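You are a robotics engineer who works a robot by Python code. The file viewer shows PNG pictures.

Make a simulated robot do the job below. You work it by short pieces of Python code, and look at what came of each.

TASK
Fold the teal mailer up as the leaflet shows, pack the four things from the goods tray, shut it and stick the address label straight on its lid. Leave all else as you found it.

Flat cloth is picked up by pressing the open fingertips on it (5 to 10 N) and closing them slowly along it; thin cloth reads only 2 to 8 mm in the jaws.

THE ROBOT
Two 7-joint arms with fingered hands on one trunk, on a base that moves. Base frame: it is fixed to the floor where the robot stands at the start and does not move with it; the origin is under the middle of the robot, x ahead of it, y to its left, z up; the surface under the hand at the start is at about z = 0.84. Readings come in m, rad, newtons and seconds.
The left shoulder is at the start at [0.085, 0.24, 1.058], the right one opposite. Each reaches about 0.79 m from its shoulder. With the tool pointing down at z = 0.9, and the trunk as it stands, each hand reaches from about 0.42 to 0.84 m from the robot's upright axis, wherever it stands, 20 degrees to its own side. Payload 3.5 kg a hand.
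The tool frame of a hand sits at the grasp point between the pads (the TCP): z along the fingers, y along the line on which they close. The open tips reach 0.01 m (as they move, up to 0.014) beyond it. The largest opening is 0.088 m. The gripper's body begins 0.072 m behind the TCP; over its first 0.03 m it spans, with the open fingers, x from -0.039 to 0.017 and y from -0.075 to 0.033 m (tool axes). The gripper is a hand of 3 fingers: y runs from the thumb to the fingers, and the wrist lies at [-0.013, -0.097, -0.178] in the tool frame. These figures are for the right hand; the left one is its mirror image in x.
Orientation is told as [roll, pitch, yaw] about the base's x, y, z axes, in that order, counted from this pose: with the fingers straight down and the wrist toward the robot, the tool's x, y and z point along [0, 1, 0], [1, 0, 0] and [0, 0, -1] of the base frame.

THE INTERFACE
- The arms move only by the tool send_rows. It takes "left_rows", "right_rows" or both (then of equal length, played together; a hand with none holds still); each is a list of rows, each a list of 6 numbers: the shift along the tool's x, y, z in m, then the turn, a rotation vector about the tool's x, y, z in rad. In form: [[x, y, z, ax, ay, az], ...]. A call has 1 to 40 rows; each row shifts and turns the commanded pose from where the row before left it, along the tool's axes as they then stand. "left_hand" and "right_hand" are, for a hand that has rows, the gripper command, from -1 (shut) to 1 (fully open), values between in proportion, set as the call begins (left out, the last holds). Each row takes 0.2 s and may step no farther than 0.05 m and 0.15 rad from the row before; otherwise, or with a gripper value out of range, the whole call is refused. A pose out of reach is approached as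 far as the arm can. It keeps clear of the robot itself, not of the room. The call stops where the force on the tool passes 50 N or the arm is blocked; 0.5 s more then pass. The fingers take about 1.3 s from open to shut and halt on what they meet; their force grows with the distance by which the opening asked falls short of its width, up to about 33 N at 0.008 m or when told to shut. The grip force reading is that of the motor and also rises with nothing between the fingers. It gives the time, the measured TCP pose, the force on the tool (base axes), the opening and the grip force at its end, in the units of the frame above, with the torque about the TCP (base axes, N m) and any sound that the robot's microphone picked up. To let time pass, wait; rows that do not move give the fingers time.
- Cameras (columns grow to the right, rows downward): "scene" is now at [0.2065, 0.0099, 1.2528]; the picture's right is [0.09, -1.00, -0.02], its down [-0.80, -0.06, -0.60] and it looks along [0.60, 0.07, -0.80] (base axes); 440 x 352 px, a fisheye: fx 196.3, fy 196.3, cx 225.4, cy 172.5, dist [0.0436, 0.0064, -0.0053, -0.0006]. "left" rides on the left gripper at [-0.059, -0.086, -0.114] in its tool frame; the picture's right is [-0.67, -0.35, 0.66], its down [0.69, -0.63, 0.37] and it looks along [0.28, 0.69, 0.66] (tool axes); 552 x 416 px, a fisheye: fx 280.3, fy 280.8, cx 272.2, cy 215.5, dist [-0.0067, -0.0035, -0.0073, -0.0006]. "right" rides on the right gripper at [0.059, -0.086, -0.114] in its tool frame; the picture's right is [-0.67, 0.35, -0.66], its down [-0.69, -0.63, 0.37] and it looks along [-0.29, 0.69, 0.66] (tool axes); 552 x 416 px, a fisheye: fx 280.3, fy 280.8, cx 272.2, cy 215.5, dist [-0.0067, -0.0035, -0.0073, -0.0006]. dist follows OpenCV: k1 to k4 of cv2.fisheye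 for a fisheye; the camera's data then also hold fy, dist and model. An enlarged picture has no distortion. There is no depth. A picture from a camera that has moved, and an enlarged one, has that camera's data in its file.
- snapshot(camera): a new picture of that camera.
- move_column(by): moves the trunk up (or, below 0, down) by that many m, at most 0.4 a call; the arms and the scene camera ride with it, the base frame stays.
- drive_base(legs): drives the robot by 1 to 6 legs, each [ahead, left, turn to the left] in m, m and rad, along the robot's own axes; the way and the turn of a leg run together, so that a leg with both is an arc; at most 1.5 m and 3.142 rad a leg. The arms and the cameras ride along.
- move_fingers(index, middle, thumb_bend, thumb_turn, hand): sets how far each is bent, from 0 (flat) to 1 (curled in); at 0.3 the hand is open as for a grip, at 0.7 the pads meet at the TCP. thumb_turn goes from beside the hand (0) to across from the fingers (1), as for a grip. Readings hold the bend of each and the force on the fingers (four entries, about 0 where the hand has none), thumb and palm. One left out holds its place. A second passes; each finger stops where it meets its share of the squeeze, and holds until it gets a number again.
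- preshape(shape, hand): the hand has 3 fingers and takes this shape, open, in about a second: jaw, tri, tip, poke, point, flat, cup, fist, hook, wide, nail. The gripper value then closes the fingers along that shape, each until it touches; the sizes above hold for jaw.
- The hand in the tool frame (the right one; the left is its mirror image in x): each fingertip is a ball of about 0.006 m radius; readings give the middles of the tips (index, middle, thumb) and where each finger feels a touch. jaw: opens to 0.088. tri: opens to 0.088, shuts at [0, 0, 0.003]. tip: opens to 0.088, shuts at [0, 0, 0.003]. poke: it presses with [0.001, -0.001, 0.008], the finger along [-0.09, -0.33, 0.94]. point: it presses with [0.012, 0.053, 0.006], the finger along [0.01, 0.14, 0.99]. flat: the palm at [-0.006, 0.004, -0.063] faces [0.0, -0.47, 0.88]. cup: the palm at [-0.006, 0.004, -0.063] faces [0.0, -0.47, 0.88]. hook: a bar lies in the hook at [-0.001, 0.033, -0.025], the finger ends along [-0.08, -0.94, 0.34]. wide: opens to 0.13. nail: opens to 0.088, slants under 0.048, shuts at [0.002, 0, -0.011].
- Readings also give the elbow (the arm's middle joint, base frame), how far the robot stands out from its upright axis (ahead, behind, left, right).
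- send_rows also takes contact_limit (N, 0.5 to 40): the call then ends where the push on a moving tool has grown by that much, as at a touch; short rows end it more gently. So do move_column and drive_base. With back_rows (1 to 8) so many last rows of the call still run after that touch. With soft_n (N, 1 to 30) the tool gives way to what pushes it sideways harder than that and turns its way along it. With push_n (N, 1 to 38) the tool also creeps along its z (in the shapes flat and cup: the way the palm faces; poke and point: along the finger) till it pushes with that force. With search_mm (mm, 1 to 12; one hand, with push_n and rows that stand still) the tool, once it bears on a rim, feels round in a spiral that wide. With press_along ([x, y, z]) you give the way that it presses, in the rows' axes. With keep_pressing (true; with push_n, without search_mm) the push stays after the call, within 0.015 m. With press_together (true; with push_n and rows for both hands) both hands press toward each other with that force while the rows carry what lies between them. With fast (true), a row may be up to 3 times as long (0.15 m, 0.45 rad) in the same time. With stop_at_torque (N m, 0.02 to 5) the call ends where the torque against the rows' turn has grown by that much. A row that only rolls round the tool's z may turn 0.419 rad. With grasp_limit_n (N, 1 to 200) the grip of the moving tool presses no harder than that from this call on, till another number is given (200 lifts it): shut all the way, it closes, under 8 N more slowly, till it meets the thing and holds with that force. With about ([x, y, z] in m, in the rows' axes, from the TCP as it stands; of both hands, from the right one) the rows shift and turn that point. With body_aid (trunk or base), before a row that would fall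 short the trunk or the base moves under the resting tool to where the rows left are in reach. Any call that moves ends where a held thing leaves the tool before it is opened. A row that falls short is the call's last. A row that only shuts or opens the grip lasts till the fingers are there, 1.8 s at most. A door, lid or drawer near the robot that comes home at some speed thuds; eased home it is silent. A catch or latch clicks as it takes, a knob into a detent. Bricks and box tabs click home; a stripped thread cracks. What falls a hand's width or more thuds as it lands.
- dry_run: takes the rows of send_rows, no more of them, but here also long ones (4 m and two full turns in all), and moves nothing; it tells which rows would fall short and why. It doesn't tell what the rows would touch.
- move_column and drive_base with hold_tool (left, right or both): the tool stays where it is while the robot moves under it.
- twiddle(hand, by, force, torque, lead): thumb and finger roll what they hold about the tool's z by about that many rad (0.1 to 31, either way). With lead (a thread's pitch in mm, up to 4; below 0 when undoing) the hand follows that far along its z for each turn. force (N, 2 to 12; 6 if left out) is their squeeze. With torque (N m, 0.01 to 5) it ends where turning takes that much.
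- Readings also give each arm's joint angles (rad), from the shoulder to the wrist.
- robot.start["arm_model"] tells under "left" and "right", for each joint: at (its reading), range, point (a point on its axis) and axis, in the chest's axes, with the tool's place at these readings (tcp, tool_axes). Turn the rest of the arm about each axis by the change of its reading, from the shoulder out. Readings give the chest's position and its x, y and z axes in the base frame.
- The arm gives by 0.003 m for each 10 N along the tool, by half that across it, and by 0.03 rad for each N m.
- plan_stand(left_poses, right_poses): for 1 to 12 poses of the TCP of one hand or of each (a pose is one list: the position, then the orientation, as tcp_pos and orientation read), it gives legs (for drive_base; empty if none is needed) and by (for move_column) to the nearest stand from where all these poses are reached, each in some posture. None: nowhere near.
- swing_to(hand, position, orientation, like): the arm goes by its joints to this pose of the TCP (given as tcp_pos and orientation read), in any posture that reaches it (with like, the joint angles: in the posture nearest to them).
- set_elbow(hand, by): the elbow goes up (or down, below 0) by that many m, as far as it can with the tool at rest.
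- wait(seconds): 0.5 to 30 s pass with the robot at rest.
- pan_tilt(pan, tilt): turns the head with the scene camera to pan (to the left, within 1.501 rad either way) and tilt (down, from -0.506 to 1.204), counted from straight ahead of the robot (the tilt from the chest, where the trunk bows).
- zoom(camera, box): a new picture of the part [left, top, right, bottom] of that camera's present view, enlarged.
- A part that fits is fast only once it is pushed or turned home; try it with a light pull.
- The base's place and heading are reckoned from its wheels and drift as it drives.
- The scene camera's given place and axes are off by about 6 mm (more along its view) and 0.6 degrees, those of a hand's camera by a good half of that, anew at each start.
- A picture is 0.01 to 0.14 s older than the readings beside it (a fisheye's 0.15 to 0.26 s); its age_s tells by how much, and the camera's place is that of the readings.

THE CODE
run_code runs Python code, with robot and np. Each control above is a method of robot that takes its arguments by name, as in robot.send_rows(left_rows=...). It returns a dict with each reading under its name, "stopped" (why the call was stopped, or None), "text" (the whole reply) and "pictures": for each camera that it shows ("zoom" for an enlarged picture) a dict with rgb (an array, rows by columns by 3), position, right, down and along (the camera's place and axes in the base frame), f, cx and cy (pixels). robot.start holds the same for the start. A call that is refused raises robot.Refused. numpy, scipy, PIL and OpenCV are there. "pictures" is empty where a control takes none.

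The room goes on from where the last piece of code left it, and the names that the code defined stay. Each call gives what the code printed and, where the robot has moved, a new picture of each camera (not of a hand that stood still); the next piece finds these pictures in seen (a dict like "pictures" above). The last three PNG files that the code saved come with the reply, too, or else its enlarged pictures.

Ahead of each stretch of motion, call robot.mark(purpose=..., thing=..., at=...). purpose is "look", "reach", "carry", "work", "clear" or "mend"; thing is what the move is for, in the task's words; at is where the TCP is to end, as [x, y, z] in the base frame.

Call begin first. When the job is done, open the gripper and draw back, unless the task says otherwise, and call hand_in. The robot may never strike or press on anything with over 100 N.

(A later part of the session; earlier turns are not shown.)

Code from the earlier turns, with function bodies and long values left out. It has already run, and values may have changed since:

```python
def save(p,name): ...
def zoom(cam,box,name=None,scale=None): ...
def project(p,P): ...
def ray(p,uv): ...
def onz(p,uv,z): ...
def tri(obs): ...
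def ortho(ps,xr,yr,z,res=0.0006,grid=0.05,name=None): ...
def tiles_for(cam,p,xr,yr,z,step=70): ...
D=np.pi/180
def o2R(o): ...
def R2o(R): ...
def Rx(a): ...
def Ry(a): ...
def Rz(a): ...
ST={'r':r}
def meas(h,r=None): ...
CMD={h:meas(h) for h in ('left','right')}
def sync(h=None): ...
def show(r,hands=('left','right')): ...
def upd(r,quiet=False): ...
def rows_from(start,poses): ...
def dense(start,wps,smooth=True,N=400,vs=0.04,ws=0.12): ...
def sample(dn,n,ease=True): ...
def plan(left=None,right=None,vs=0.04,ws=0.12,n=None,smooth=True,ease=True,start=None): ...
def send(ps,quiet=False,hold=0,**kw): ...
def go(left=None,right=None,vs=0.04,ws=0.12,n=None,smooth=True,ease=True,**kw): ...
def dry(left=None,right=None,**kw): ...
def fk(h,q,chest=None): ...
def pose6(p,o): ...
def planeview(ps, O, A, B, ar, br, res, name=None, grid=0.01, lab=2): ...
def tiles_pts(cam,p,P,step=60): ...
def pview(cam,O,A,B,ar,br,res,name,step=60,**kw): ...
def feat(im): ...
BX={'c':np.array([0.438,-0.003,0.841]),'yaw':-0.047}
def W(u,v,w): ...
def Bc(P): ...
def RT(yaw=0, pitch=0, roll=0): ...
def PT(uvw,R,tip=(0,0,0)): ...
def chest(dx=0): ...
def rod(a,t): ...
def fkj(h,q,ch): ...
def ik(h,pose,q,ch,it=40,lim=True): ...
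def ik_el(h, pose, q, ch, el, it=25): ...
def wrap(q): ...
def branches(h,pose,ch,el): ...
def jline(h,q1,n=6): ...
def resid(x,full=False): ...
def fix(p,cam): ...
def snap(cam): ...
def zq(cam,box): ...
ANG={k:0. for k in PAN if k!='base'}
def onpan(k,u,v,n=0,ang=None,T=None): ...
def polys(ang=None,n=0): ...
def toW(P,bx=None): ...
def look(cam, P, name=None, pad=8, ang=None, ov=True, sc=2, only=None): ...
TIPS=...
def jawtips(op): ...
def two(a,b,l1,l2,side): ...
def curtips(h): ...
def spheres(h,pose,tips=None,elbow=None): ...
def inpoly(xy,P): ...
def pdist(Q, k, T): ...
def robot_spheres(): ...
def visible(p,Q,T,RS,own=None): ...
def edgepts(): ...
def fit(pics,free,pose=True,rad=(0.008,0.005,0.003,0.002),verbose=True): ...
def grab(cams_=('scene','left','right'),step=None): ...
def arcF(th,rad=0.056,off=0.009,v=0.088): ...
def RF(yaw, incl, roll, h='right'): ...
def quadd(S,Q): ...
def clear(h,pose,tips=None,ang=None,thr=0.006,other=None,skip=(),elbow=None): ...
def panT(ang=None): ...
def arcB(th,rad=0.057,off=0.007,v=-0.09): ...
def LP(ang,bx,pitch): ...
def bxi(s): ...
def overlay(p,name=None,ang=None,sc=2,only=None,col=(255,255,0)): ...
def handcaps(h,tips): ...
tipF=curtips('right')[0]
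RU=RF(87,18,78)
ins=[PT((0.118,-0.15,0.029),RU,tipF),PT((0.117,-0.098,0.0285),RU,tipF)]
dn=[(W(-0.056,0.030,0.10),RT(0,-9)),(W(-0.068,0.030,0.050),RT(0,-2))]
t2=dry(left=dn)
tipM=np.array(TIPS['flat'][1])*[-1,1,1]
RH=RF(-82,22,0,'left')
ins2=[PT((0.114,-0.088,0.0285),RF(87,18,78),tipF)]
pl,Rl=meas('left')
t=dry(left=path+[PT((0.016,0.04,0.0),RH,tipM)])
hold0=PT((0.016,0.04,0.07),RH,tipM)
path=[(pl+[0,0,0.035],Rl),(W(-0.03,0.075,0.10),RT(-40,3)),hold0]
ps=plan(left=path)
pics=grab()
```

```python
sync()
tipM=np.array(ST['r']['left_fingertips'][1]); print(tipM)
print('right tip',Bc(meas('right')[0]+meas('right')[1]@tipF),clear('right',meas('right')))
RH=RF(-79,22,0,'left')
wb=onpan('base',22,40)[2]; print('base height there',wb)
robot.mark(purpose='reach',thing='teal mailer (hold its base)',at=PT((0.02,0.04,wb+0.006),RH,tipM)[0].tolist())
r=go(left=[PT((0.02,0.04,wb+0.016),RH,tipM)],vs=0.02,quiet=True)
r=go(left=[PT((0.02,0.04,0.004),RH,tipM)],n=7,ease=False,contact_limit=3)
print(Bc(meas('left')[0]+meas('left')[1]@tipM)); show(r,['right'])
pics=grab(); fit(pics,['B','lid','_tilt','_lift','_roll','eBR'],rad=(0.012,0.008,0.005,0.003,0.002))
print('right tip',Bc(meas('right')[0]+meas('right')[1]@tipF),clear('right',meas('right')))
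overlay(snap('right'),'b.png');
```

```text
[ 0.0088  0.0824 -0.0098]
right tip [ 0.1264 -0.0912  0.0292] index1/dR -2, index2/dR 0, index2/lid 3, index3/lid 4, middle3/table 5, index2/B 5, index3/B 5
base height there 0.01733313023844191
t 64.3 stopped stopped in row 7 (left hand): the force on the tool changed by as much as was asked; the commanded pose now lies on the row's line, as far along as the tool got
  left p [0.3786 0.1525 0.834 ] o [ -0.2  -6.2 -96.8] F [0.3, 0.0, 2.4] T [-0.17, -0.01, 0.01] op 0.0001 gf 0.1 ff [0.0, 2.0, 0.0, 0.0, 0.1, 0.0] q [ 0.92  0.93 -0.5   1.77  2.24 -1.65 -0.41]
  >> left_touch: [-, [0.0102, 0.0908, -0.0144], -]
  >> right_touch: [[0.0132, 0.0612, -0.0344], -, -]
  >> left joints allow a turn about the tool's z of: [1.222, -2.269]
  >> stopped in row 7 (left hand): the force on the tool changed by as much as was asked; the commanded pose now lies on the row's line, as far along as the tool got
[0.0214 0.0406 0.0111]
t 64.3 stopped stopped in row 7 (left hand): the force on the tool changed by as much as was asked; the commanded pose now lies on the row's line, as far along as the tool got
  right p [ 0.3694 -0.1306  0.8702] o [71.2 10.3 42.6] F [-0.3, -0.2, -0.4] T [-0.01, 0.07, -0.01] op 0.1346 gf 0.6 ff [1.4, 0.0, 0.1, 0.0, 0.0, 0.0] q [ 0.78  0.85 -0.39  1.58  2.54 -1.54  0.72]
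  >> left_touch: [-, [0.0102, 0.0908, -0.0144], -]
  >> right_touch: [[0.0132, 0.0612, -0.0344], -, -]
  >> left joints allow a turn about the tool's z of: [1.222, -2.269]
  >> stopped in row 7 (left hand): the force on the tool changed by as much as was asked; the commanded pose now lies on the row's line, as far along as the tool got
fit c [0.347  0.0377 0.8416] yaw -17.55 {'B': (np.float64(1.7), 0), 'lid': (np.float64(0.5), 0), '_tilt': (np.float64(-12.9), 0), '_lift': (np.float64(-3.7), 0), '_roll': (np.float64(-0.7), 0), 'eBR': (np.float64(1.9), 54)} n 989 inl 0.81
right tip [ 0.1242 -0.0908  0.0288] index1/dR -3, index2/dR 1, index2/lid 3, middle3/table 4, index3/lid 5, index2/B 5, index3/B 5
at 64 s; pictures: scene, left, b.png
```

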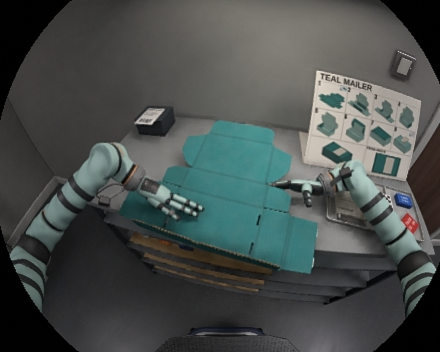

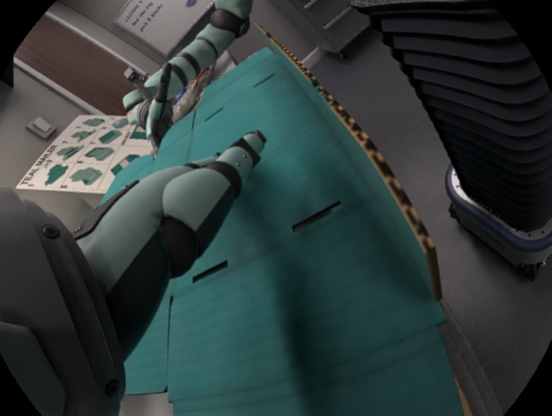

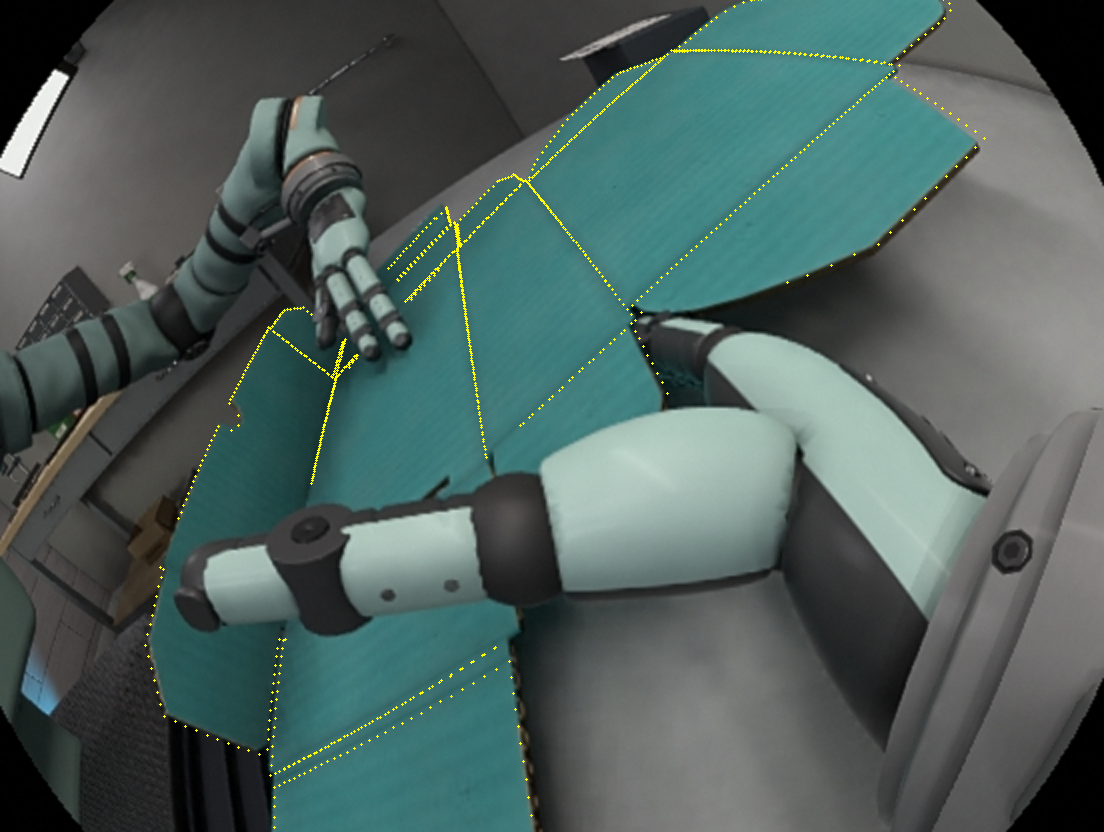

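```python
eu=Rz(BX['yaw'])[:,0]; ev=Rz(BX['yaw'])[:,1]
pl,Rl=CMD['left']; pr,Rr=CMD['right']
tip=pr+Rr@tipF; Rr2=Rz(5*D)@Rr; tip2=tip+eu*0.021+ev*0.009
robot.mark(purpose='carry',thing='teal mailer',at=(pl+eu*0.007).tolist())
r=go(left=[(pl+eu*0.007+[0,0,-0.001],Rl)],right=[(tip2-Rr2@tipF,Rr2)],n=4)
BX['yaw']+=5*D; BX['c']=BX['c']+eu*0.008
pl,Rl=CMD['left']
robot.mark(purpose='work',thing='teal mailer (hold its base)',at=(pl-[0,0,0.016]).tolist())
r=go(left=[(pl-[0,0,0.012],Rl)],n=4,hold=3,push_n=22,keep_pressing=True,press_along=(Rl.T@[0,0,-1]).tolist())
show(r,['right']); print(r['left_fingertips'],r['right_fingertips'])
ANG.update(_lift=0,_tilt=0,_roll=0,B=33,lid=0,eBR=5)
pics=grab(); fit(pics,['B','lid','_tilt','_lift','eBR','dR'],rad=(0.02,0.012,0.008,0.005,0.003,0.002))
print('right tip',Bc(meas('right')[0]+meas('right')[1]@tipF),clear('right',meas('right')))
overlay(snap('right'),'b.png')
z1=look('scene',[(-0.07,0.26,0.1),(0.3,-0.2,0),(-0.07,-0.3,0.0),(0.3,0,0.15)],'a.png')
```

```text
t 65.6 stopped None
  left p [0.3851 0.15   0.8323] o [ -0.2  -6.6 -96.7] F [-0.2, -0.2, 5.2] T [-0.4, 0.01, -0.01] op 0.0001 gf 0.1 ff [0.0, 4.6, 0.0, 0.0, 0.0, 0.0] q [ 0.94  0.91 -0.51  1.73  2.25 -1.66 -0.43]
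  right p [ 0.3956 -0.1333  0.8695] o [71.5 10.7 47.6] F [-0.9, 0.3, -1.3] T [-0.12, 0.15, 0.04] op 0.1345 gf 1.0 ff [2.3, 0.0, 0.0, 0.0, 0.1, 0.0] q [ 0.92  0.8  -0.45  1.35  2.66 -1.72  0.68]
  >> left_touch: [-, [0.0099, 0.0882, -0.012], -]
  >> right_touch: [[0.0134, 0.0656, -0.0326], -, -]
  >> left joints allow a turn about the tool's z of: [1.047, -2.269]
  >> right joints allow a turn about the tool's z of: [1.571, -0.524]
t 67.6 stopped None
  left p [0.3859 0.1511 0.8139] o [  0.1  -8.8 -96.4] F [1.7, 4.3, 16.9] T [-1.57, 0.06, 0.13] op 0.0001 gf 0.1 ff [2.3, 14.1, 0.1, 0.0, 0.1, 0.1] q [ 0.89  0.88 -0.49  1.7   2.22 -1.63 -0.5 ]
  >> left_touch: [[-0.009, 0.0827, -0.0187], [0.0102, 0.093, -0.0182], -]
  >> right_touch: [[0.0099, 0.0647, -0.0325], -, -]
  >> left joints allow a turn about the tool's z of: [3.665, -2.269]
t 67.6 stopped None
  right p [ 0.3946 -0.1349  0.8689] o [71.3 10.8 47.6] F [-1.3, 1.0, -6.6] T [-0.19, 0.4, 0.07] op 0.1349 gf 4.3 ff [8.1, 0.0, 0.1, 0.0, 0.0, 0.1] q [ 0.92  0.8  -0.46  1.35  2.66 -1.72  0.69]
  >> left_touch: [[-0.009, 0.0827, -0.0187], [0.0102, 0.093, -0.0182], -]
  >> right_touch: [[0.0099, 0.0647, -0.0325], -, -]
  >> left joints allow a turn about the tool's z of: [3.665, -2.269]
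[[-0.0091, 0.0817, -0.0229], [0.0097, 0.0933, -0.0208], [-0.0338, 0.0478, -0.0393]] [[0.0045, 0.0802, -0.0197], [-0.0094, 0.0895, -0.0157], [0.056, -0.0614, -0.022]]
fit c [0.3571 0.0354 0.8416] yaw -12.21 {'B': (np.float64(22.5), 0), 'lid': (np.float64(-1.7), 0), '_tilt': (np.float64(-3.7), 0), '_lift': (np.float64(-0.4), 0), 'eBR': (np.float64(3.5), 59), 'dR': (np.float64(1.8), 59)} n 979 inl 0.84
right tip [ 0.1252 -0.0959  0.0268] index1/dR -1, index2/dR 2, middle3/table 2, index2/lid 5, index3/dR 6, index3/lid 6
at 68 s; pictures: scene, right, left, b.png, a.png
```

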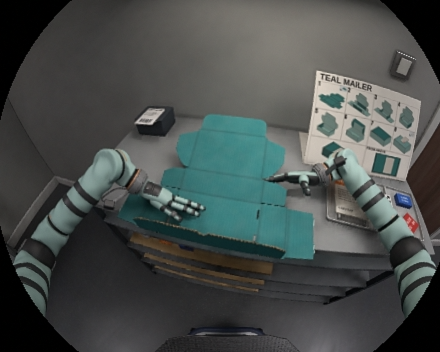

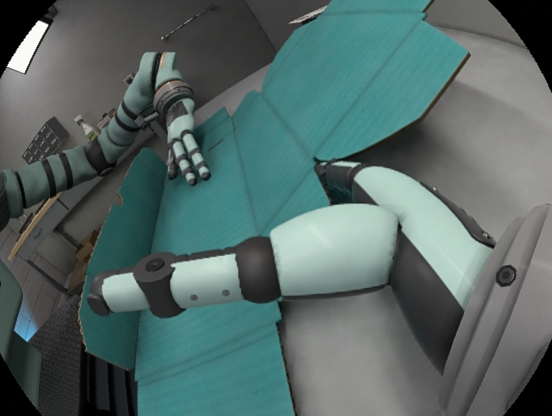

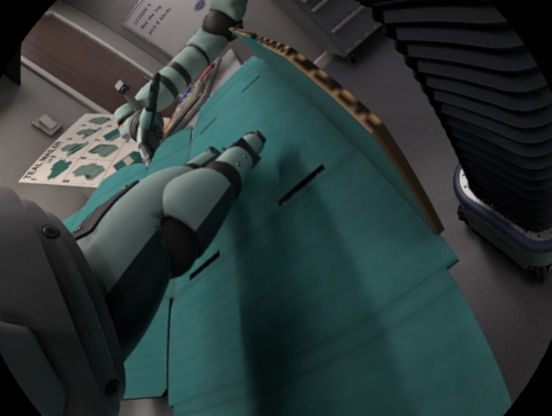

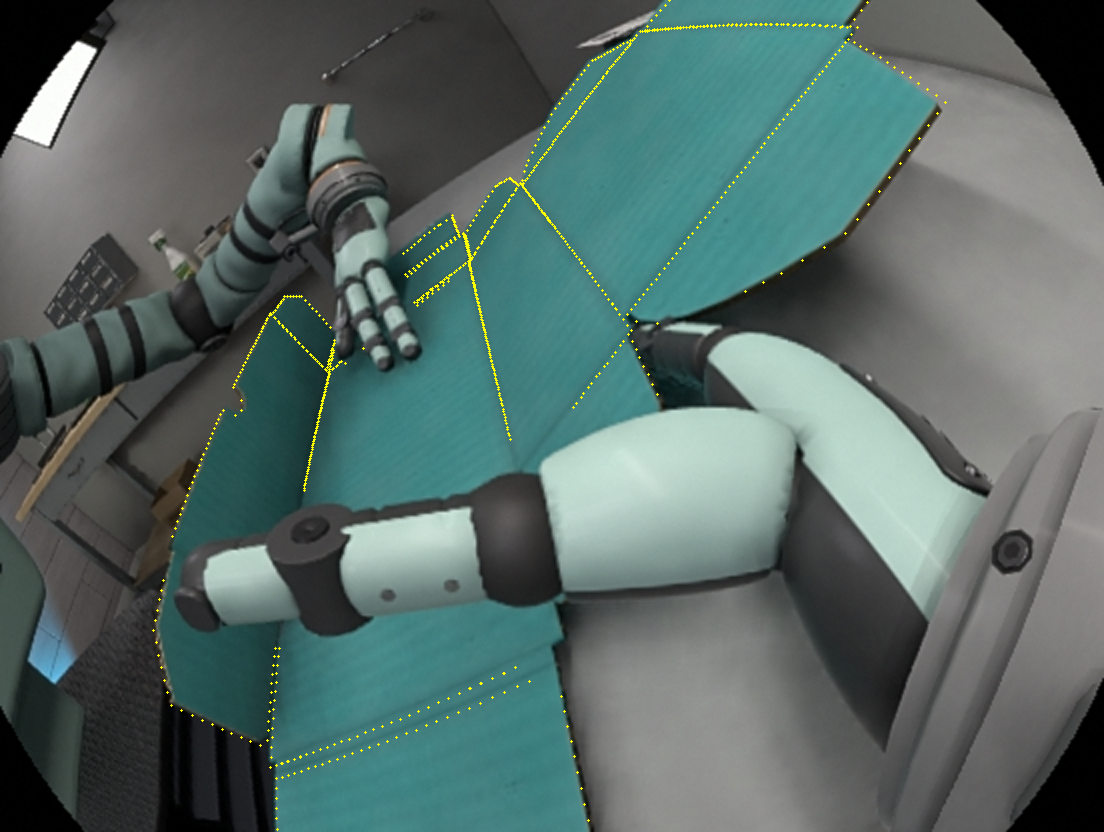

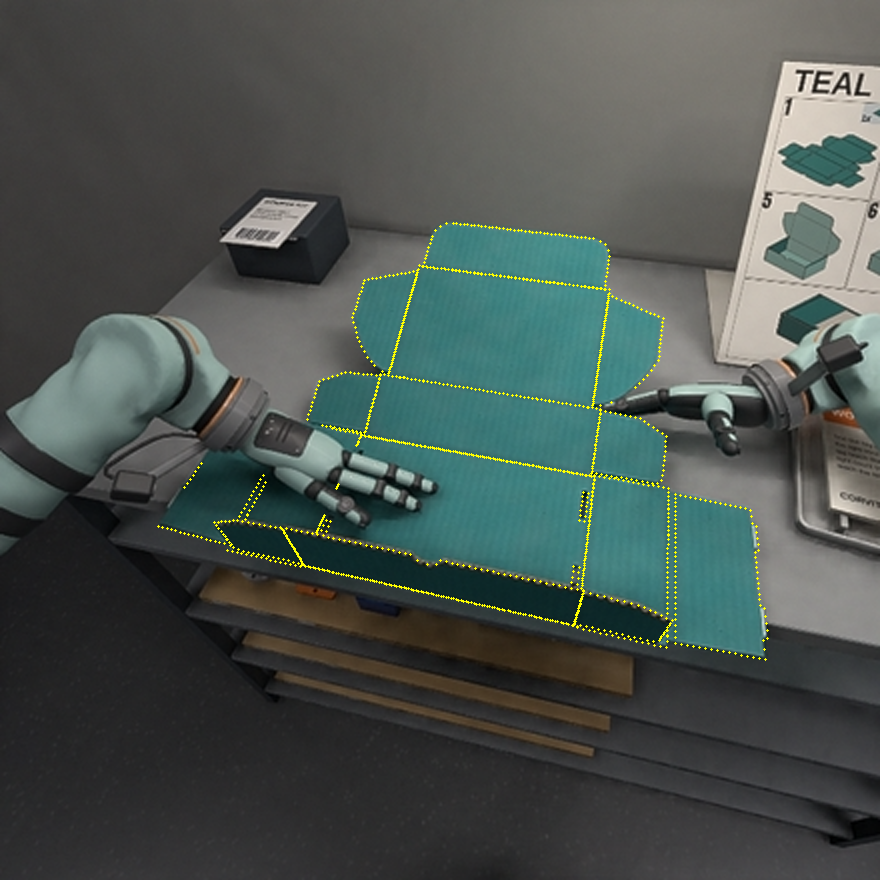

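```python
sync('right')
flat0={'_lift':0,'_tilt':0,'lid':0,'eBR':0,'dR':0}
def poseB(th,extra=0):
    R=RF(np.interp(th,[26,90,135],[87,88,88]),np.interp(th,[26,90,135],[18,22,30]),np.interp(th,[26,90,135],[78,62,48]))
    return PT(arcB(th+extra,rad=np.interp(th,[26,70,135],[0.061,0.056,0.055]),off=np.interp(th,[26,60,90],[0.006,0.006,0.0055]),v=np.interp(th,[26,90],[-0.094,-0.088])),R,tipF)
print(Bc(poseB(30)[0]),Bc(CMD['right'][0]))
LS=spheres('left',meas('left'))
for th in (35,50,70,90,110,125,137):
    print(th,clear('right',poseB(th),ang={**flat0,'B':th},other=LS),'| L:',clear('left',meas('left'),ang={**flat0,'B':th},skip=('base','oL')))
t=dry(right=[poseB(th) for th in range(38,139,10)],vs=0.012)
if 'short' not in t:
    P=[poseB(th) for th in (38,48,58,68,78,90)]
    robot.mark(purpose='work',thing='teal mailer (fold back wall up)',at=poseB(135)[0].tolist())
    r=go(right=P,vs=0.009,hold=2); show(r,['left'])
    ANG.update(flat0); ANG['B']=88
    pics=grab(); fit(pics,['B','lid','eBR','dR'],rad=(0.02,0.012,0.008,0.005,0.003,0.002))
    print('right tip',Bc(meas('right')[0]+meas('right')[1]@tipF),clear('right',meas('right')))
    overlay(snap('right'),'b.png')
    z1=look('scene',[(-0.07,0.26,0.1),(0.07,-0.2,0.25),(-0.07,-0.3,0.0),(0.07,0,0.26)],'a.png')
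```

```text
[ 0.0696 -0.156   0.0234] [ 0.0727 -0.1586  0.0273]
35 index1/dR -3, index2/dR 1, index2/lid 3, index3/B 4, index2/B 4, index3/lid 4, middle3/table 4 | L: middle3/table 3, index3/table 3
50 index1/dR 1, index3/B 4, index2/dR 4, index2/lid 5, index2/B 5, index3/lid 5 | L: middle3/table 3, index3/table 3
70 index3/B 4 | L: middle3/table 3, index3/table 3
90 index3/B 3 | L: middle3/table 3, index3/table 3
110 index3/B 2, middle3/B 5 | L: middle3/table 3, index3/table 3
125 middle3/B 1, index3/B 1 | L: palm/dL -2, palm/B 1, palm/eBL 1, middle3/table 3, index3/table 3, palm/lid 4, flange/dL 6
137 middle3/B -3, index3/B 0 | L: palm/dL -14, palm/B -9, palm/eBL -8, middle1/B -6, middle1/lid -6, middle1/dL -5, palm/lid -4
dry: every row is in reach
right fingertips at the last pose, as now bent (base frame): [[0.373, -0.059, 0.88], [0.384, -0.058, 0.868], [0.266, -0.148, 0.937]]
t 70.0 stopped None
  right p [ 0.354  -0.1237  0.8895] o [55.4  6.8 50.5] F [2.1, -3.5, -1.9] T [-0.02, 0.11, -0.31] op 0.1366 gf 2.0 ff [4.0, 0.0, 0.0, 0.0, 0.0, 0.0] q [ 0.89  0.89 -0.42  1.69  2.47 -1.63  0.69]
  >> left_touch: [[-0.0104, 0.0788, -0.017], [0.0094, 0.0896, -0.0144], -]
  >> right_touch: [[0.0085, 0.0784, -0.0177], -, -]
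  >> right joints allow a turn about the tool's z of: [1.92, -0.698]
  off right [ 0.0028 -0.0009  0.0008] 0.012
t 70.0 stopped None
  left p [0.3861 0.1474 0.8129] o [  0.2  -9.4 -96.4] F [1.3, 2.1, 20.6] T [-1.86, 0.06, 0.16] op 0.0806 gf 0.0 ff [1.5, 19.5, 0.0, 0.0, 0.0, 0.1] q [ 0.88  0.88 -0.49  1.7   2.23 -1.62 -0.51]
  >> left_touch: [[-0.0104, 0.0788, -0.017], [0.0094, 0.0896, -0.0144], -]
  >> right_touch: [[0.0085, 0.0784, -0.0177], -, -]
  >> right joints allow a turn about the tool's z of: [1.92, -0.698]
fit c [0.3574 0.0358 0.8416] yaw -11.64 {'B': (np.float64(83.4), 53), 'lid': (np.float64(0.8), 0), 'eBR': (np.float64(3.5), 53), 'dR': (np.float64(1.4), 75)} n 939 inl 0.80
right tip [ 0.0749 -0.0898  0.0563] index3/B -1, index3/lid 3, index2/B 4, index2/lid 4, index2/dR 5
at 70 s; pictures: scene, right, left, b.png, a.png
```

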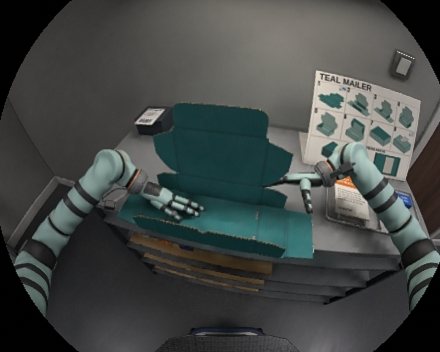

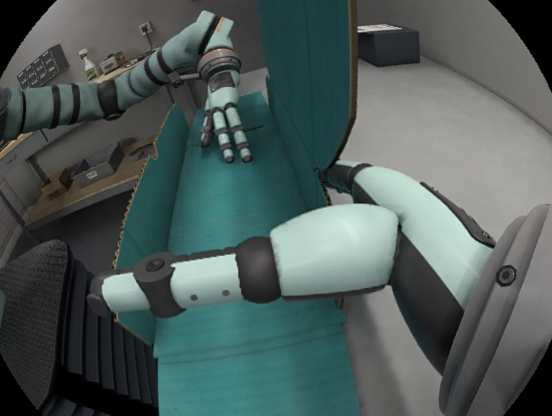

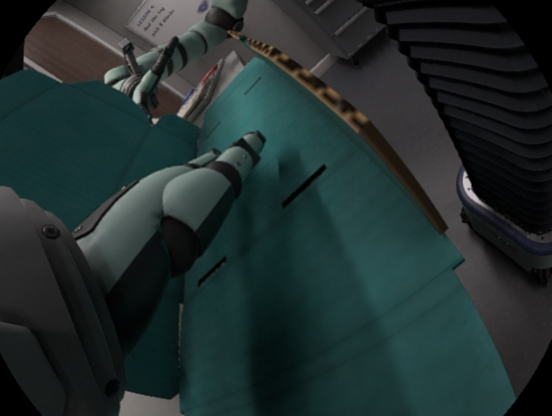

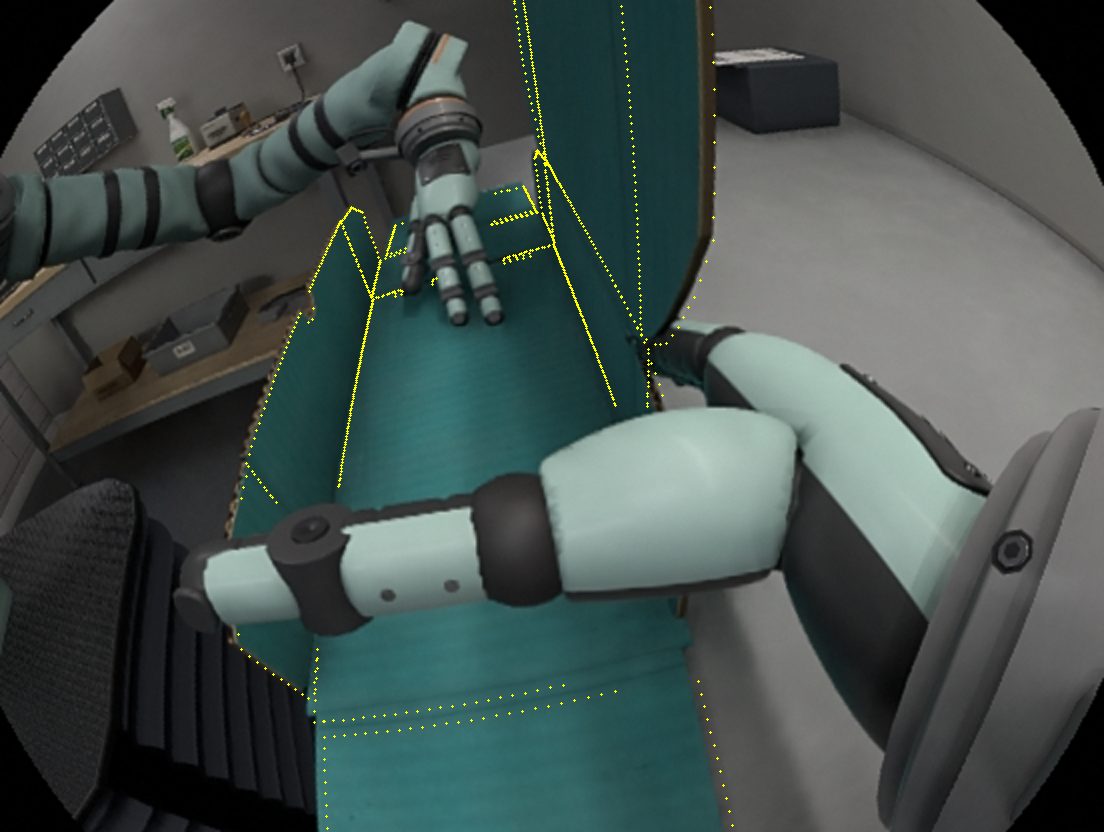

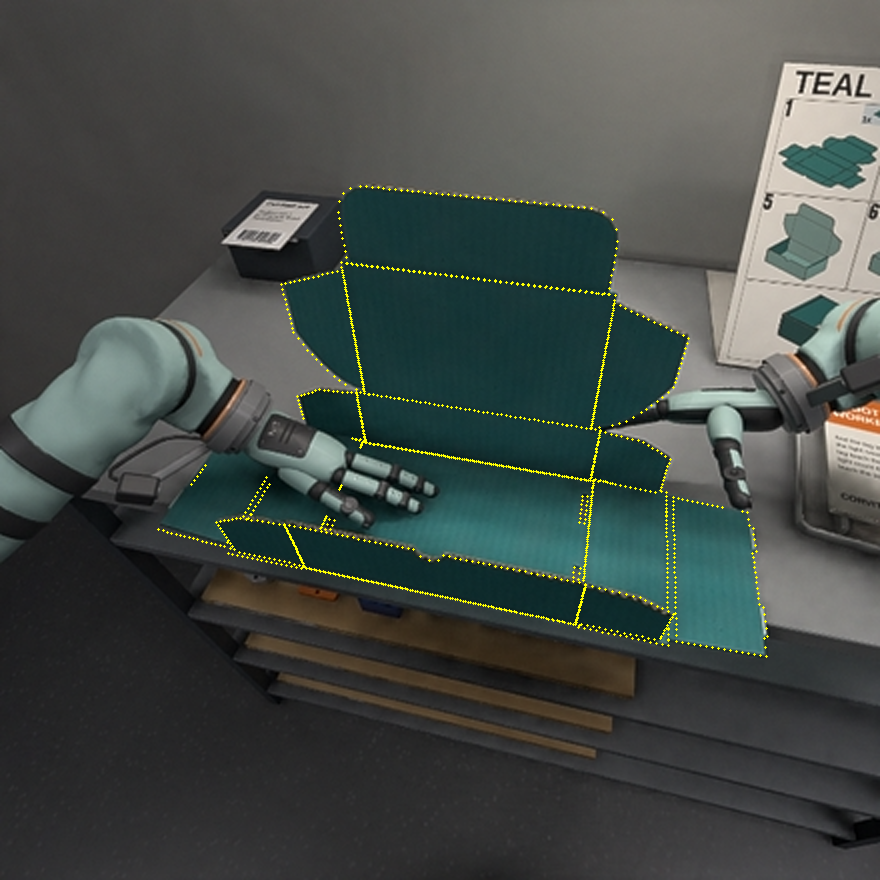

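```python
sync('left')
pl,Rl=meas('left'); tM=np.array(ST['r']['left_fingertips'][1]); c=pl+Rl@tM; print(Bc(c))
for a in (14,20,26):
    R2=Rz(a*D)@Rl; g=(c-R2@tM,R2)
    print(a,[clear('left',g,ang={'B':th,'lid':0,'eBR':0},skip=('base','oL'),thr=0.008) for th in (128,137)])
```

```text
[0.0223 0.0304 0.0038]
14 ['flange/dL -1, middle3/table -1, index3/table 1, middle2/table 7', 'flange/dL -8, palm/dL -7, palm/lid -1, middle3/table -1, index3/table 1, middle1/lid 5, middle1/dL 6']
20 ['middle3/table -1, index3/table 1, flange/dL 4, middle2/table 7, palm/eFL 8, thumb0/eFL 8, thumb0/F 8', 'flange/dL -11, middle3/table -1, palm/dL 1, index3/table 1, palm/lid 4, wrist/dL 6, middle2/table 7']
26 ['palm/eFL -3, thumb0/eFL -1, middle3/table -1, thumb0/F -0, flange/eFL 1, index3/table 1, thumb1/F 6', 'flange/dL -10, palm/eFL -3, thumb0/eFL -1, middle3/table -1, thumb0/F -0, flange/eFL 1, index3/table 1']
at 70 s; pictures: none, as the robot has not moved
```

```python
piv=[(c-(Rz(a*D)@Rl)@tM,Rz(a*D)@Rl) for a in (6,12,17)]
robot.mark(purpose='work',thing='teal mailer (hold its base)',at=piv[-1][0].tolist())
r=go(left=piv,push_n=18,keep_pressing=True,press_along=(Rl.T@[0,0,-1]).tolist())
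pics=grab(); fit(pics,['B','lid'])
P=[poseB(th) for th in (100,110,120,128,135)]
robot.mark(purpose='work',thing='teal mailer (fold back wall)',at=P[-1][0].tolist())
r=go(right=P,vs=0.009,hold=2); show(r,['left'])
ANG['B']=128
pics=grab(); fit(pics,['B','lid','eBR','dR','dL'],rad=(0.02,0.012,0.008,0.005,0.003,0.002))
print('right tip',Bc(meas('right')[0]+meas('right')[1]@tipF),clear('right',meas('right')))
overlay(snap('right'),'b.png')
z1=look('scene',[(-0.07,0.26,0.1),(-0.07,-0.2,0.2),(-0.07,-0.3,0.0),(0.1,0,0.05)],'a.png')
```

```text
t 71.2 stopped None
  left p [0.3615 0.1451 0.8139] o [  1.3  -9.2 -79.3] F [2.2, 0.4, 20.6] T [-1.75, -0.41, 0.15] op 0.0806 gf 0.0 ff [2.8, 18.1, 0.1, 0.0, 0.1, 0.1] q [ 0.72  0.95 -0.43  1.98  1.91 -1.36 -0.22]
  >> left_touch: [[-0.0097, 0.0798, -0.0158], [0.0086, 0.0895, -0.0157], -]
  >> right_touch: [[0.0085, 0.0792, -0.0184], -, -]
  >> left joints allow a turn about the tool's z of: [4.014, -1.92]
fit c [0.3574 0.0359 0.8416] yaw -12.14 {'B': (np.float64(84.1), 54), 'lid': (np.float64(-0.1), 0)} n 864 inl 0.76
t 72.9 stopped None
  right p [ 0.3223 -0.1219  0.8795] o [40.7  8.4 54.3] F [3.5, -3.8, 2.5] T [0.16, -0.16, -0.42] op 0.136 gf 2.6 ff [2.7, 2.1, 0.1, 0.0, 0.1, 0.0] q [ 0.9   0.95 -0.46  1.89  2.31 -1.64  0.73]
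  >> left_touch: [[-0.0107, 0.0795, -0.0143], [0.0089, 0.0889, -0.0131], -]
  >> right_touch: [[0.0078, 0.0812, -0.0168], [-0.0088, 0.0884, -0.0125], -]
  >> right joints allow a turn about the tool's z of: [2.269, -0.873]
  off right [ 0.0024 -0.0009  0.002 ] 0.025
t 72.9 stopped None
  left p [0.3609 0.1436 0.8156] o [  1.3  -8.9 -79.5] F [0.3, -0.7, 18.6] T [-1.55, -0.39, 0.05] op 0.0806 gf 0.2 ff [0.6, 18.1, 0.0, 0.1, 0.0, 0.0] q [ 0.73  0.96 -0.43  1.98  1.91 -1.37 -0.21]
  >> left_touch: [[-0.0107, 0.0795, -0.0143], [0.0089, 0.0889, -0.0131], -]
  >> right_touch: [[0.0078, 0.0812, -0.0168], [-0.0088, 0.0884, -0.0125], -]
  >> right joints allow a turn about the tool's z of: [2.269, -0.873]
fit c [0.3579 0.036  0.8416] yaw -12.12 {'B': (np.float64(126.7), 59), 'lid': (np.float64(0.3), 0), 'eBR': (np.float64(0.8), 25), 'dR': (np.float64(-0.5), 65), 'dL': (np.float64(-2.5), 28)} n 738 inl 0.78
right tip [ 0.0349 -0.0892  0.0457] index3/B -2, middle3/B -0, index3/lid 4, index2/B 5
at 73 s; pictures: scene, right, left, b.png, a.png
```

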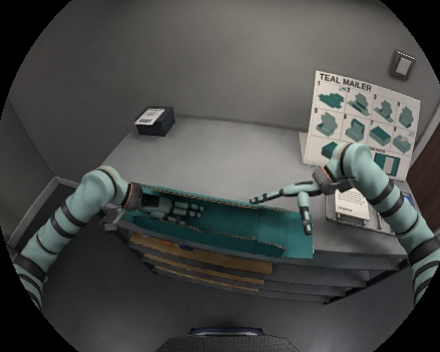

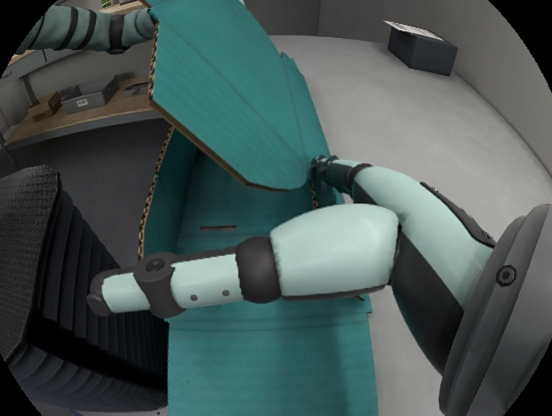

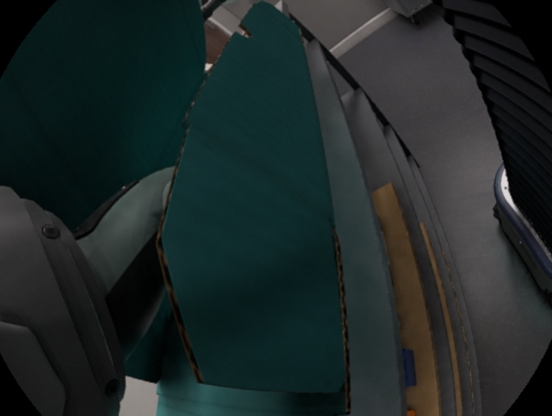

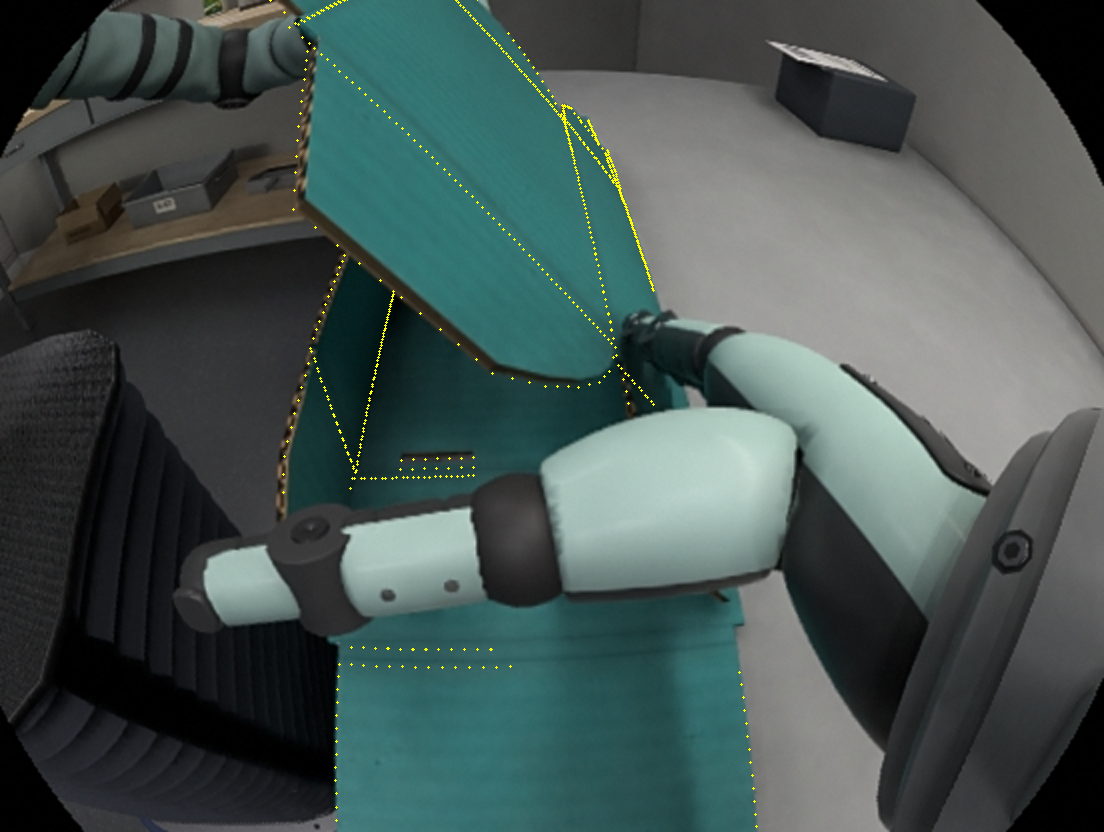

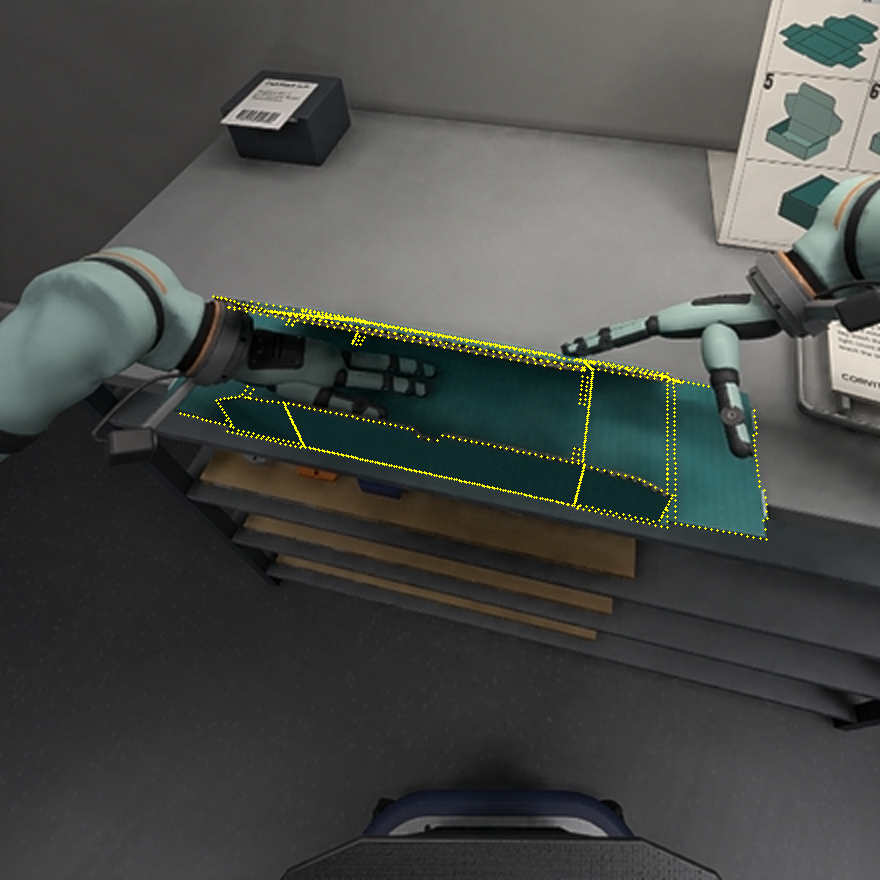

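```python
P=[poseB(135,5),poseB(135,10)]
r=go(right=P,n=2,hold=2); show(r,['left'])
ANG['B']=134
pics=grab(); fit(pics,['B','lid','eBR','dR','dL'],rad=(0.012,0.008,0.005,0.003,0.002))
print('right tip',Bc(meas('right')[0]+meas('right')[1]@tipF),clear('right',meas('right')))
overlay(snap('right'),'b.png');
```

```text
t 73.8 stopped None
  right p [ 0.3168 -0.1203  0.875 ] o [40.2  8.1 54.1] F [4.0, -6.1, 6.0] T [0.39, -0.38, -0.59] op 0.1374 gf 3.7 ff [2.8, 5.1, 0.0, 0.1, 0.1, 0.0] q [ 0.88  0.95 -0.46  1.92  2.28 -1.62  0.72]
  >> left_touch: [-, [0.0089, 0.0883, -0.0124], -]
  >> right_touch: [[0.0077, 0.0818, -0.0189], [-0.0085, 0.0912, -0.0162], -]
  >> right joints allow a turn about the tool's z of: [2.269, -0.873]
  off right [ 0.0031 -0.0008  0.0043] 0.032
t 73.8 stopped None
  left p [0.3606 0.1432 0.8156] o [  1.4  -9.1 -79.6] F [1.8, -1.4, 18.8] T [-1.58, -0.44, 0.04] op 0.0001 gf 0.1 ff [0.0, 18.8, 0.0, 0.0, 0.0, 0.0] q [ 0.73  0.96 -0.43  1.98  1.91 -1.37 -0.21]
  >> left_touch: [-, [0.0089, 0.0883, -0.0124], -]
  >> right_touch: [[0.0077, 0.0818, -0.0189], [-0.0085, 0.0912, -0.0162], -]
  >> right joints allow a turn about the tool's z of: [2.269, -0.873]
fit c [0.3578 0.0359 0.8416] yaw -12.15 {'B': (np.float64(130.8), 56), 'lid': (np.float64(0.4), 0), 'eBR': (np.float64(11.4), 12), 'dR': (np.float64(0.3), 67), 'dL': (np.float64(-5.4), 24)} n 732 inl 0.82
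right tip [ 0.0294 -0.0887  0.0417] index3/B -2, middle3/B -2, index3/lid 4, middle2/B 6, index2/B 6
at 74 s; pictures: scene, right, left, b.png
```

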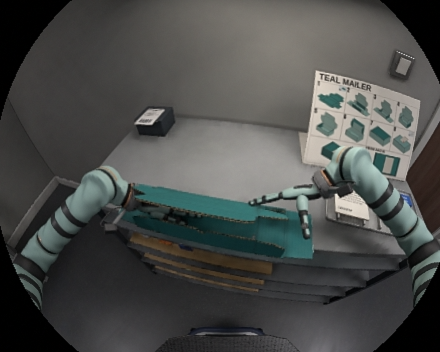

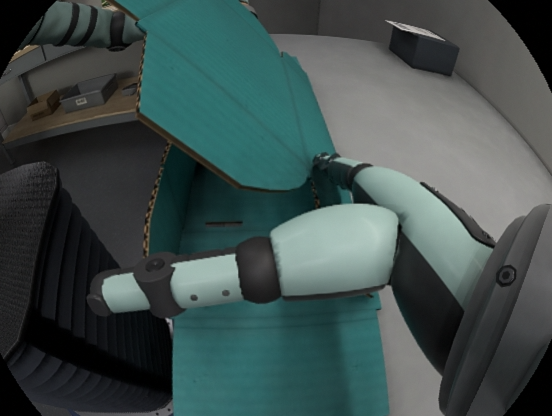

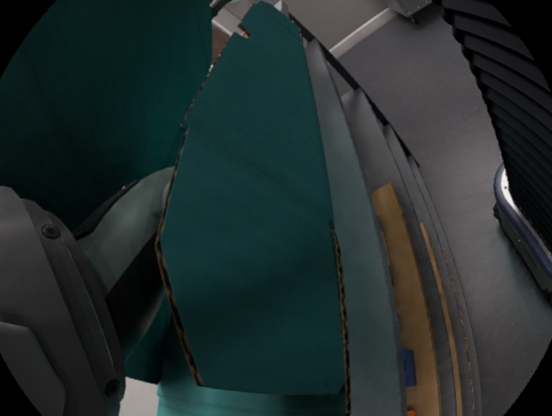

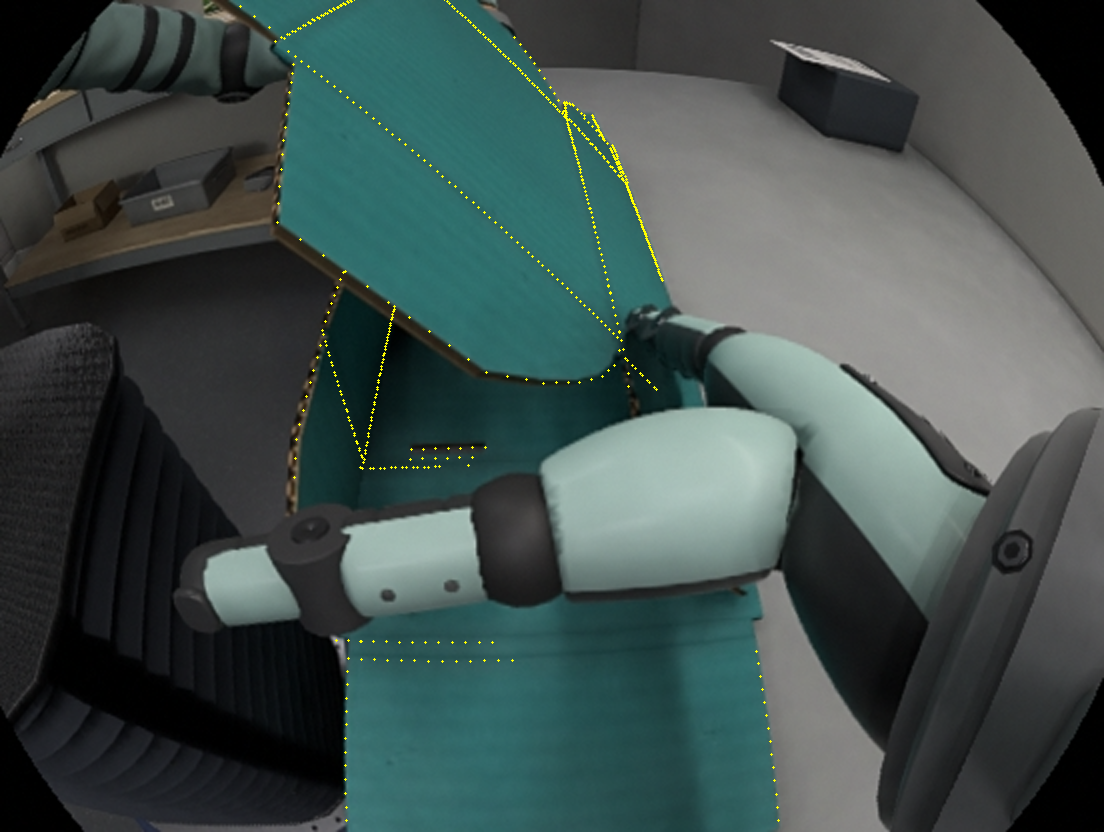

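```python
r=go(right=[poseB(135,17)],n=2,hold=2); show(r,['left'])
ANG['B']=134; ANG['eBR']=0
pics=grab(); fit(pics,['B','lid','dR','dL'],rad=(0.012,0.008,0.005,0.003,0.002))
```

```text
t 74.8 stopped None
  right p [ 0.3149 -0.1197  0.8703] o [40.   7.4 53.6] F [6.2, -6.6, 9.6] T [0.64, -0.61, -0.74] op 0.1373 gf 5.5 ff [4.2, 7.1, 0.1, 0.0, 0.0, 0.0] q [ 0.85  0.95 -0.45  1.94  2.26 -1.61  0.71]
  >> left_touch: [-, [0.0088, 0.0889, -0.0137], -]
  >> right_touch: [[0.0088, 0.082, -0.0196], [-0.0092, 0.092, -0.017], -]
  >> right joints allow a turn about the tool's z of: [2.269, -0.873]
  off right [ 0.0054 -0.001   0.0049] 0.048
t 74.8 stopped None
  left p [0.3604 0.1436 0.8152] o [  1.5  -8.9 -79.6] F [0.4, 0.3, 17.7] T [-1.54, -0.5, 0.2] op 0.0001 gf 0.1 ff [0.2, 17.5, 0.1, 0.0, 0.0, 0.0] q [ 0.73  0.96 -0.43  1.99  1.91 -1.37 -0.22]
  >> left_touch: [-, [0.0088, 0.0889, -0.0137], -]
  >> right_touch: [[0.0088, 0.082, -0.0196], [-0.0092, 0.092, -0.017], -]
  >> right joints allow a turn about the tool's z of: [2.269, -0.873]
fit c [0.3576 0.0364 0.8416] yaw -12.20 {'B': (np.float64(134.0), 55), 'lid': (np.float64(-1.0), 0), 'dR': (np.float64(0.2), 65), 'dL': (np.float64(-10.0), 23)} n 704 inl 0.84
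at 75 s; pictures: scene, right, 608_zoom.png, 609_zoom.png, 610_zoom.png
```

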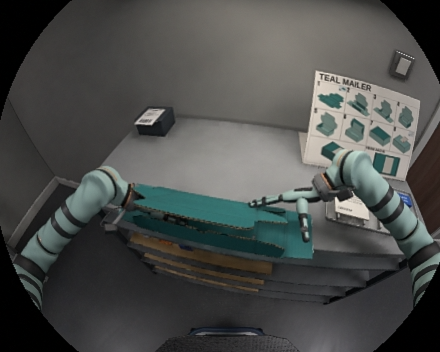

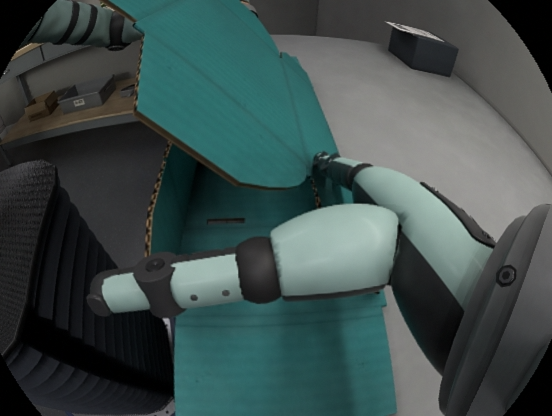

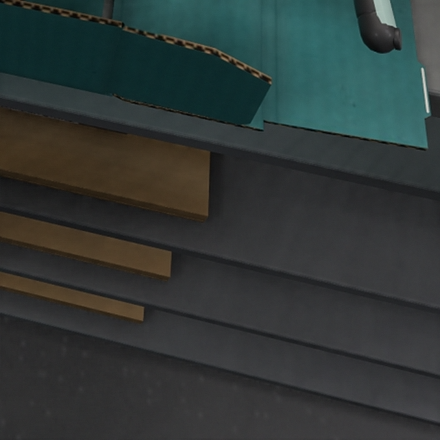

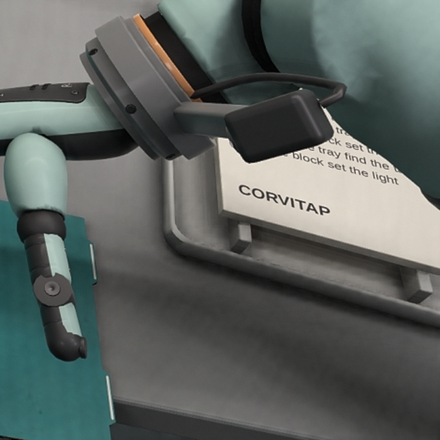

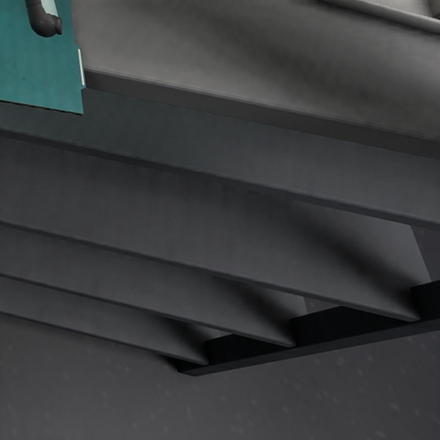

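```python
tipMR=np.array([-0.0094,0.0895,-0.0157])
def earpt(front,side,e,rad=0.048,off=0.007,w=0.02):
    t=e*D; su=-1 if front else 1
    return (su*(0.067-rad*np.sin(t)+off*np.cos(t)),side*(0.111+rad*np.cos(t)+off*np.sin(t)),w)
RE=RF(88,26,65)
back=[poseB(135),poseB(115),poseB(95),poseB(80)]
st=PT(earpt(False,-1,-8,w=0.022),RE,tipMR)
path=back+[PT((0.085,-0.13,0.032),RF(88,24,65),tipMR),st]
a90={'B':89,'lid':0,'dL':0}
for g in plan(right=path,vs=0.02)['right'][3:]: print(clear('right',g,ang=a90),end=' | ')
print()
for e in (0,30,60,90,110,130):
    g=PT(earpt(False,-1,e,w=0.022),RE,tipMR); print(e,clear('right',g,ang={**a90,'eBR':e}))
t=dry(right=path,vs=0.02)
if 'short' not in t:
    robot.mark(purpose='reach',thing='teal mailer (right back ear)',at=st[0].tolist())
    r=go(right=path,vs=0.016)
    ANG.update(a90)
    pics=grab(); fit(pics,['B','lid','F','eBR','eBL','dL'],rad=(0.015,0.008,0.005,0.003,0.002))
    z1=look('scene',[(-0.07,0.26,0.1),(0.07,-0.2,0.25),(-0.07,-0.3,0.0),(0.07,0,0.26)],'a.png')
```

```text
|  |  | index3/eBR 5 | index3/eBR 3 | index3/eBR 2 | 
0 index3/eBR -5, index2/eBR -0, middle3/eBR 4, middle2/eBR 6
30 index3/eBR -4, middle3/eBR 3, index2/eBR 3
60 index3/eBR -2, middle3/eBR 1, index2/eBR 6
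90 middle3/eBR -1, index3/eBR 0
110 middle3/eBR -3, index3/eBR 2, index2/eBR 6
130 middle3/eBR -4, index3/eBR 3, index2/eBR 4
dry: every row is in reach
right fingertips at the last pose, as now bent (base frame): [[0.4, -0.134, 0.884], [0.411, -0.134, 0.867], [0.294, -0.22, 0.95]]
t 77.3 stopped None
  right p [ 0.3343 -0.1897  0.8815] o [56.3 11.6 50. ] F [0.0, -0.5, -0.2] T [-0.01, 0.0, 0.03] op 0.1342 gf 0.0 ff [0.0, 0.1, 0.1, 0.0, 0.0, 0.0] q [ 0.79  1.05 -0.39  1.69  2.62 -1.73  0.67]
  >> left_touch: [-, [0.0088, 0.088, -0.0136], -]
  >> right joints allow a turn about the tool's z of: [1.92, -0.524]
fit c [0.357  0.036  0.8416] yaw -12.36 {'B': (np.float64(93.6), 76), 'lid': (np.float64(1.7), 0), 'F': (np.float64(93.2), 217), 'eBR': (np.float64(-1.1), 48), 'eBL': (np.float64(0.3), 77), 'dL': (np.float64(-0.9), 29)} n 912 inl 0.80
at 77 s; pictures: scene, right, a.png
```

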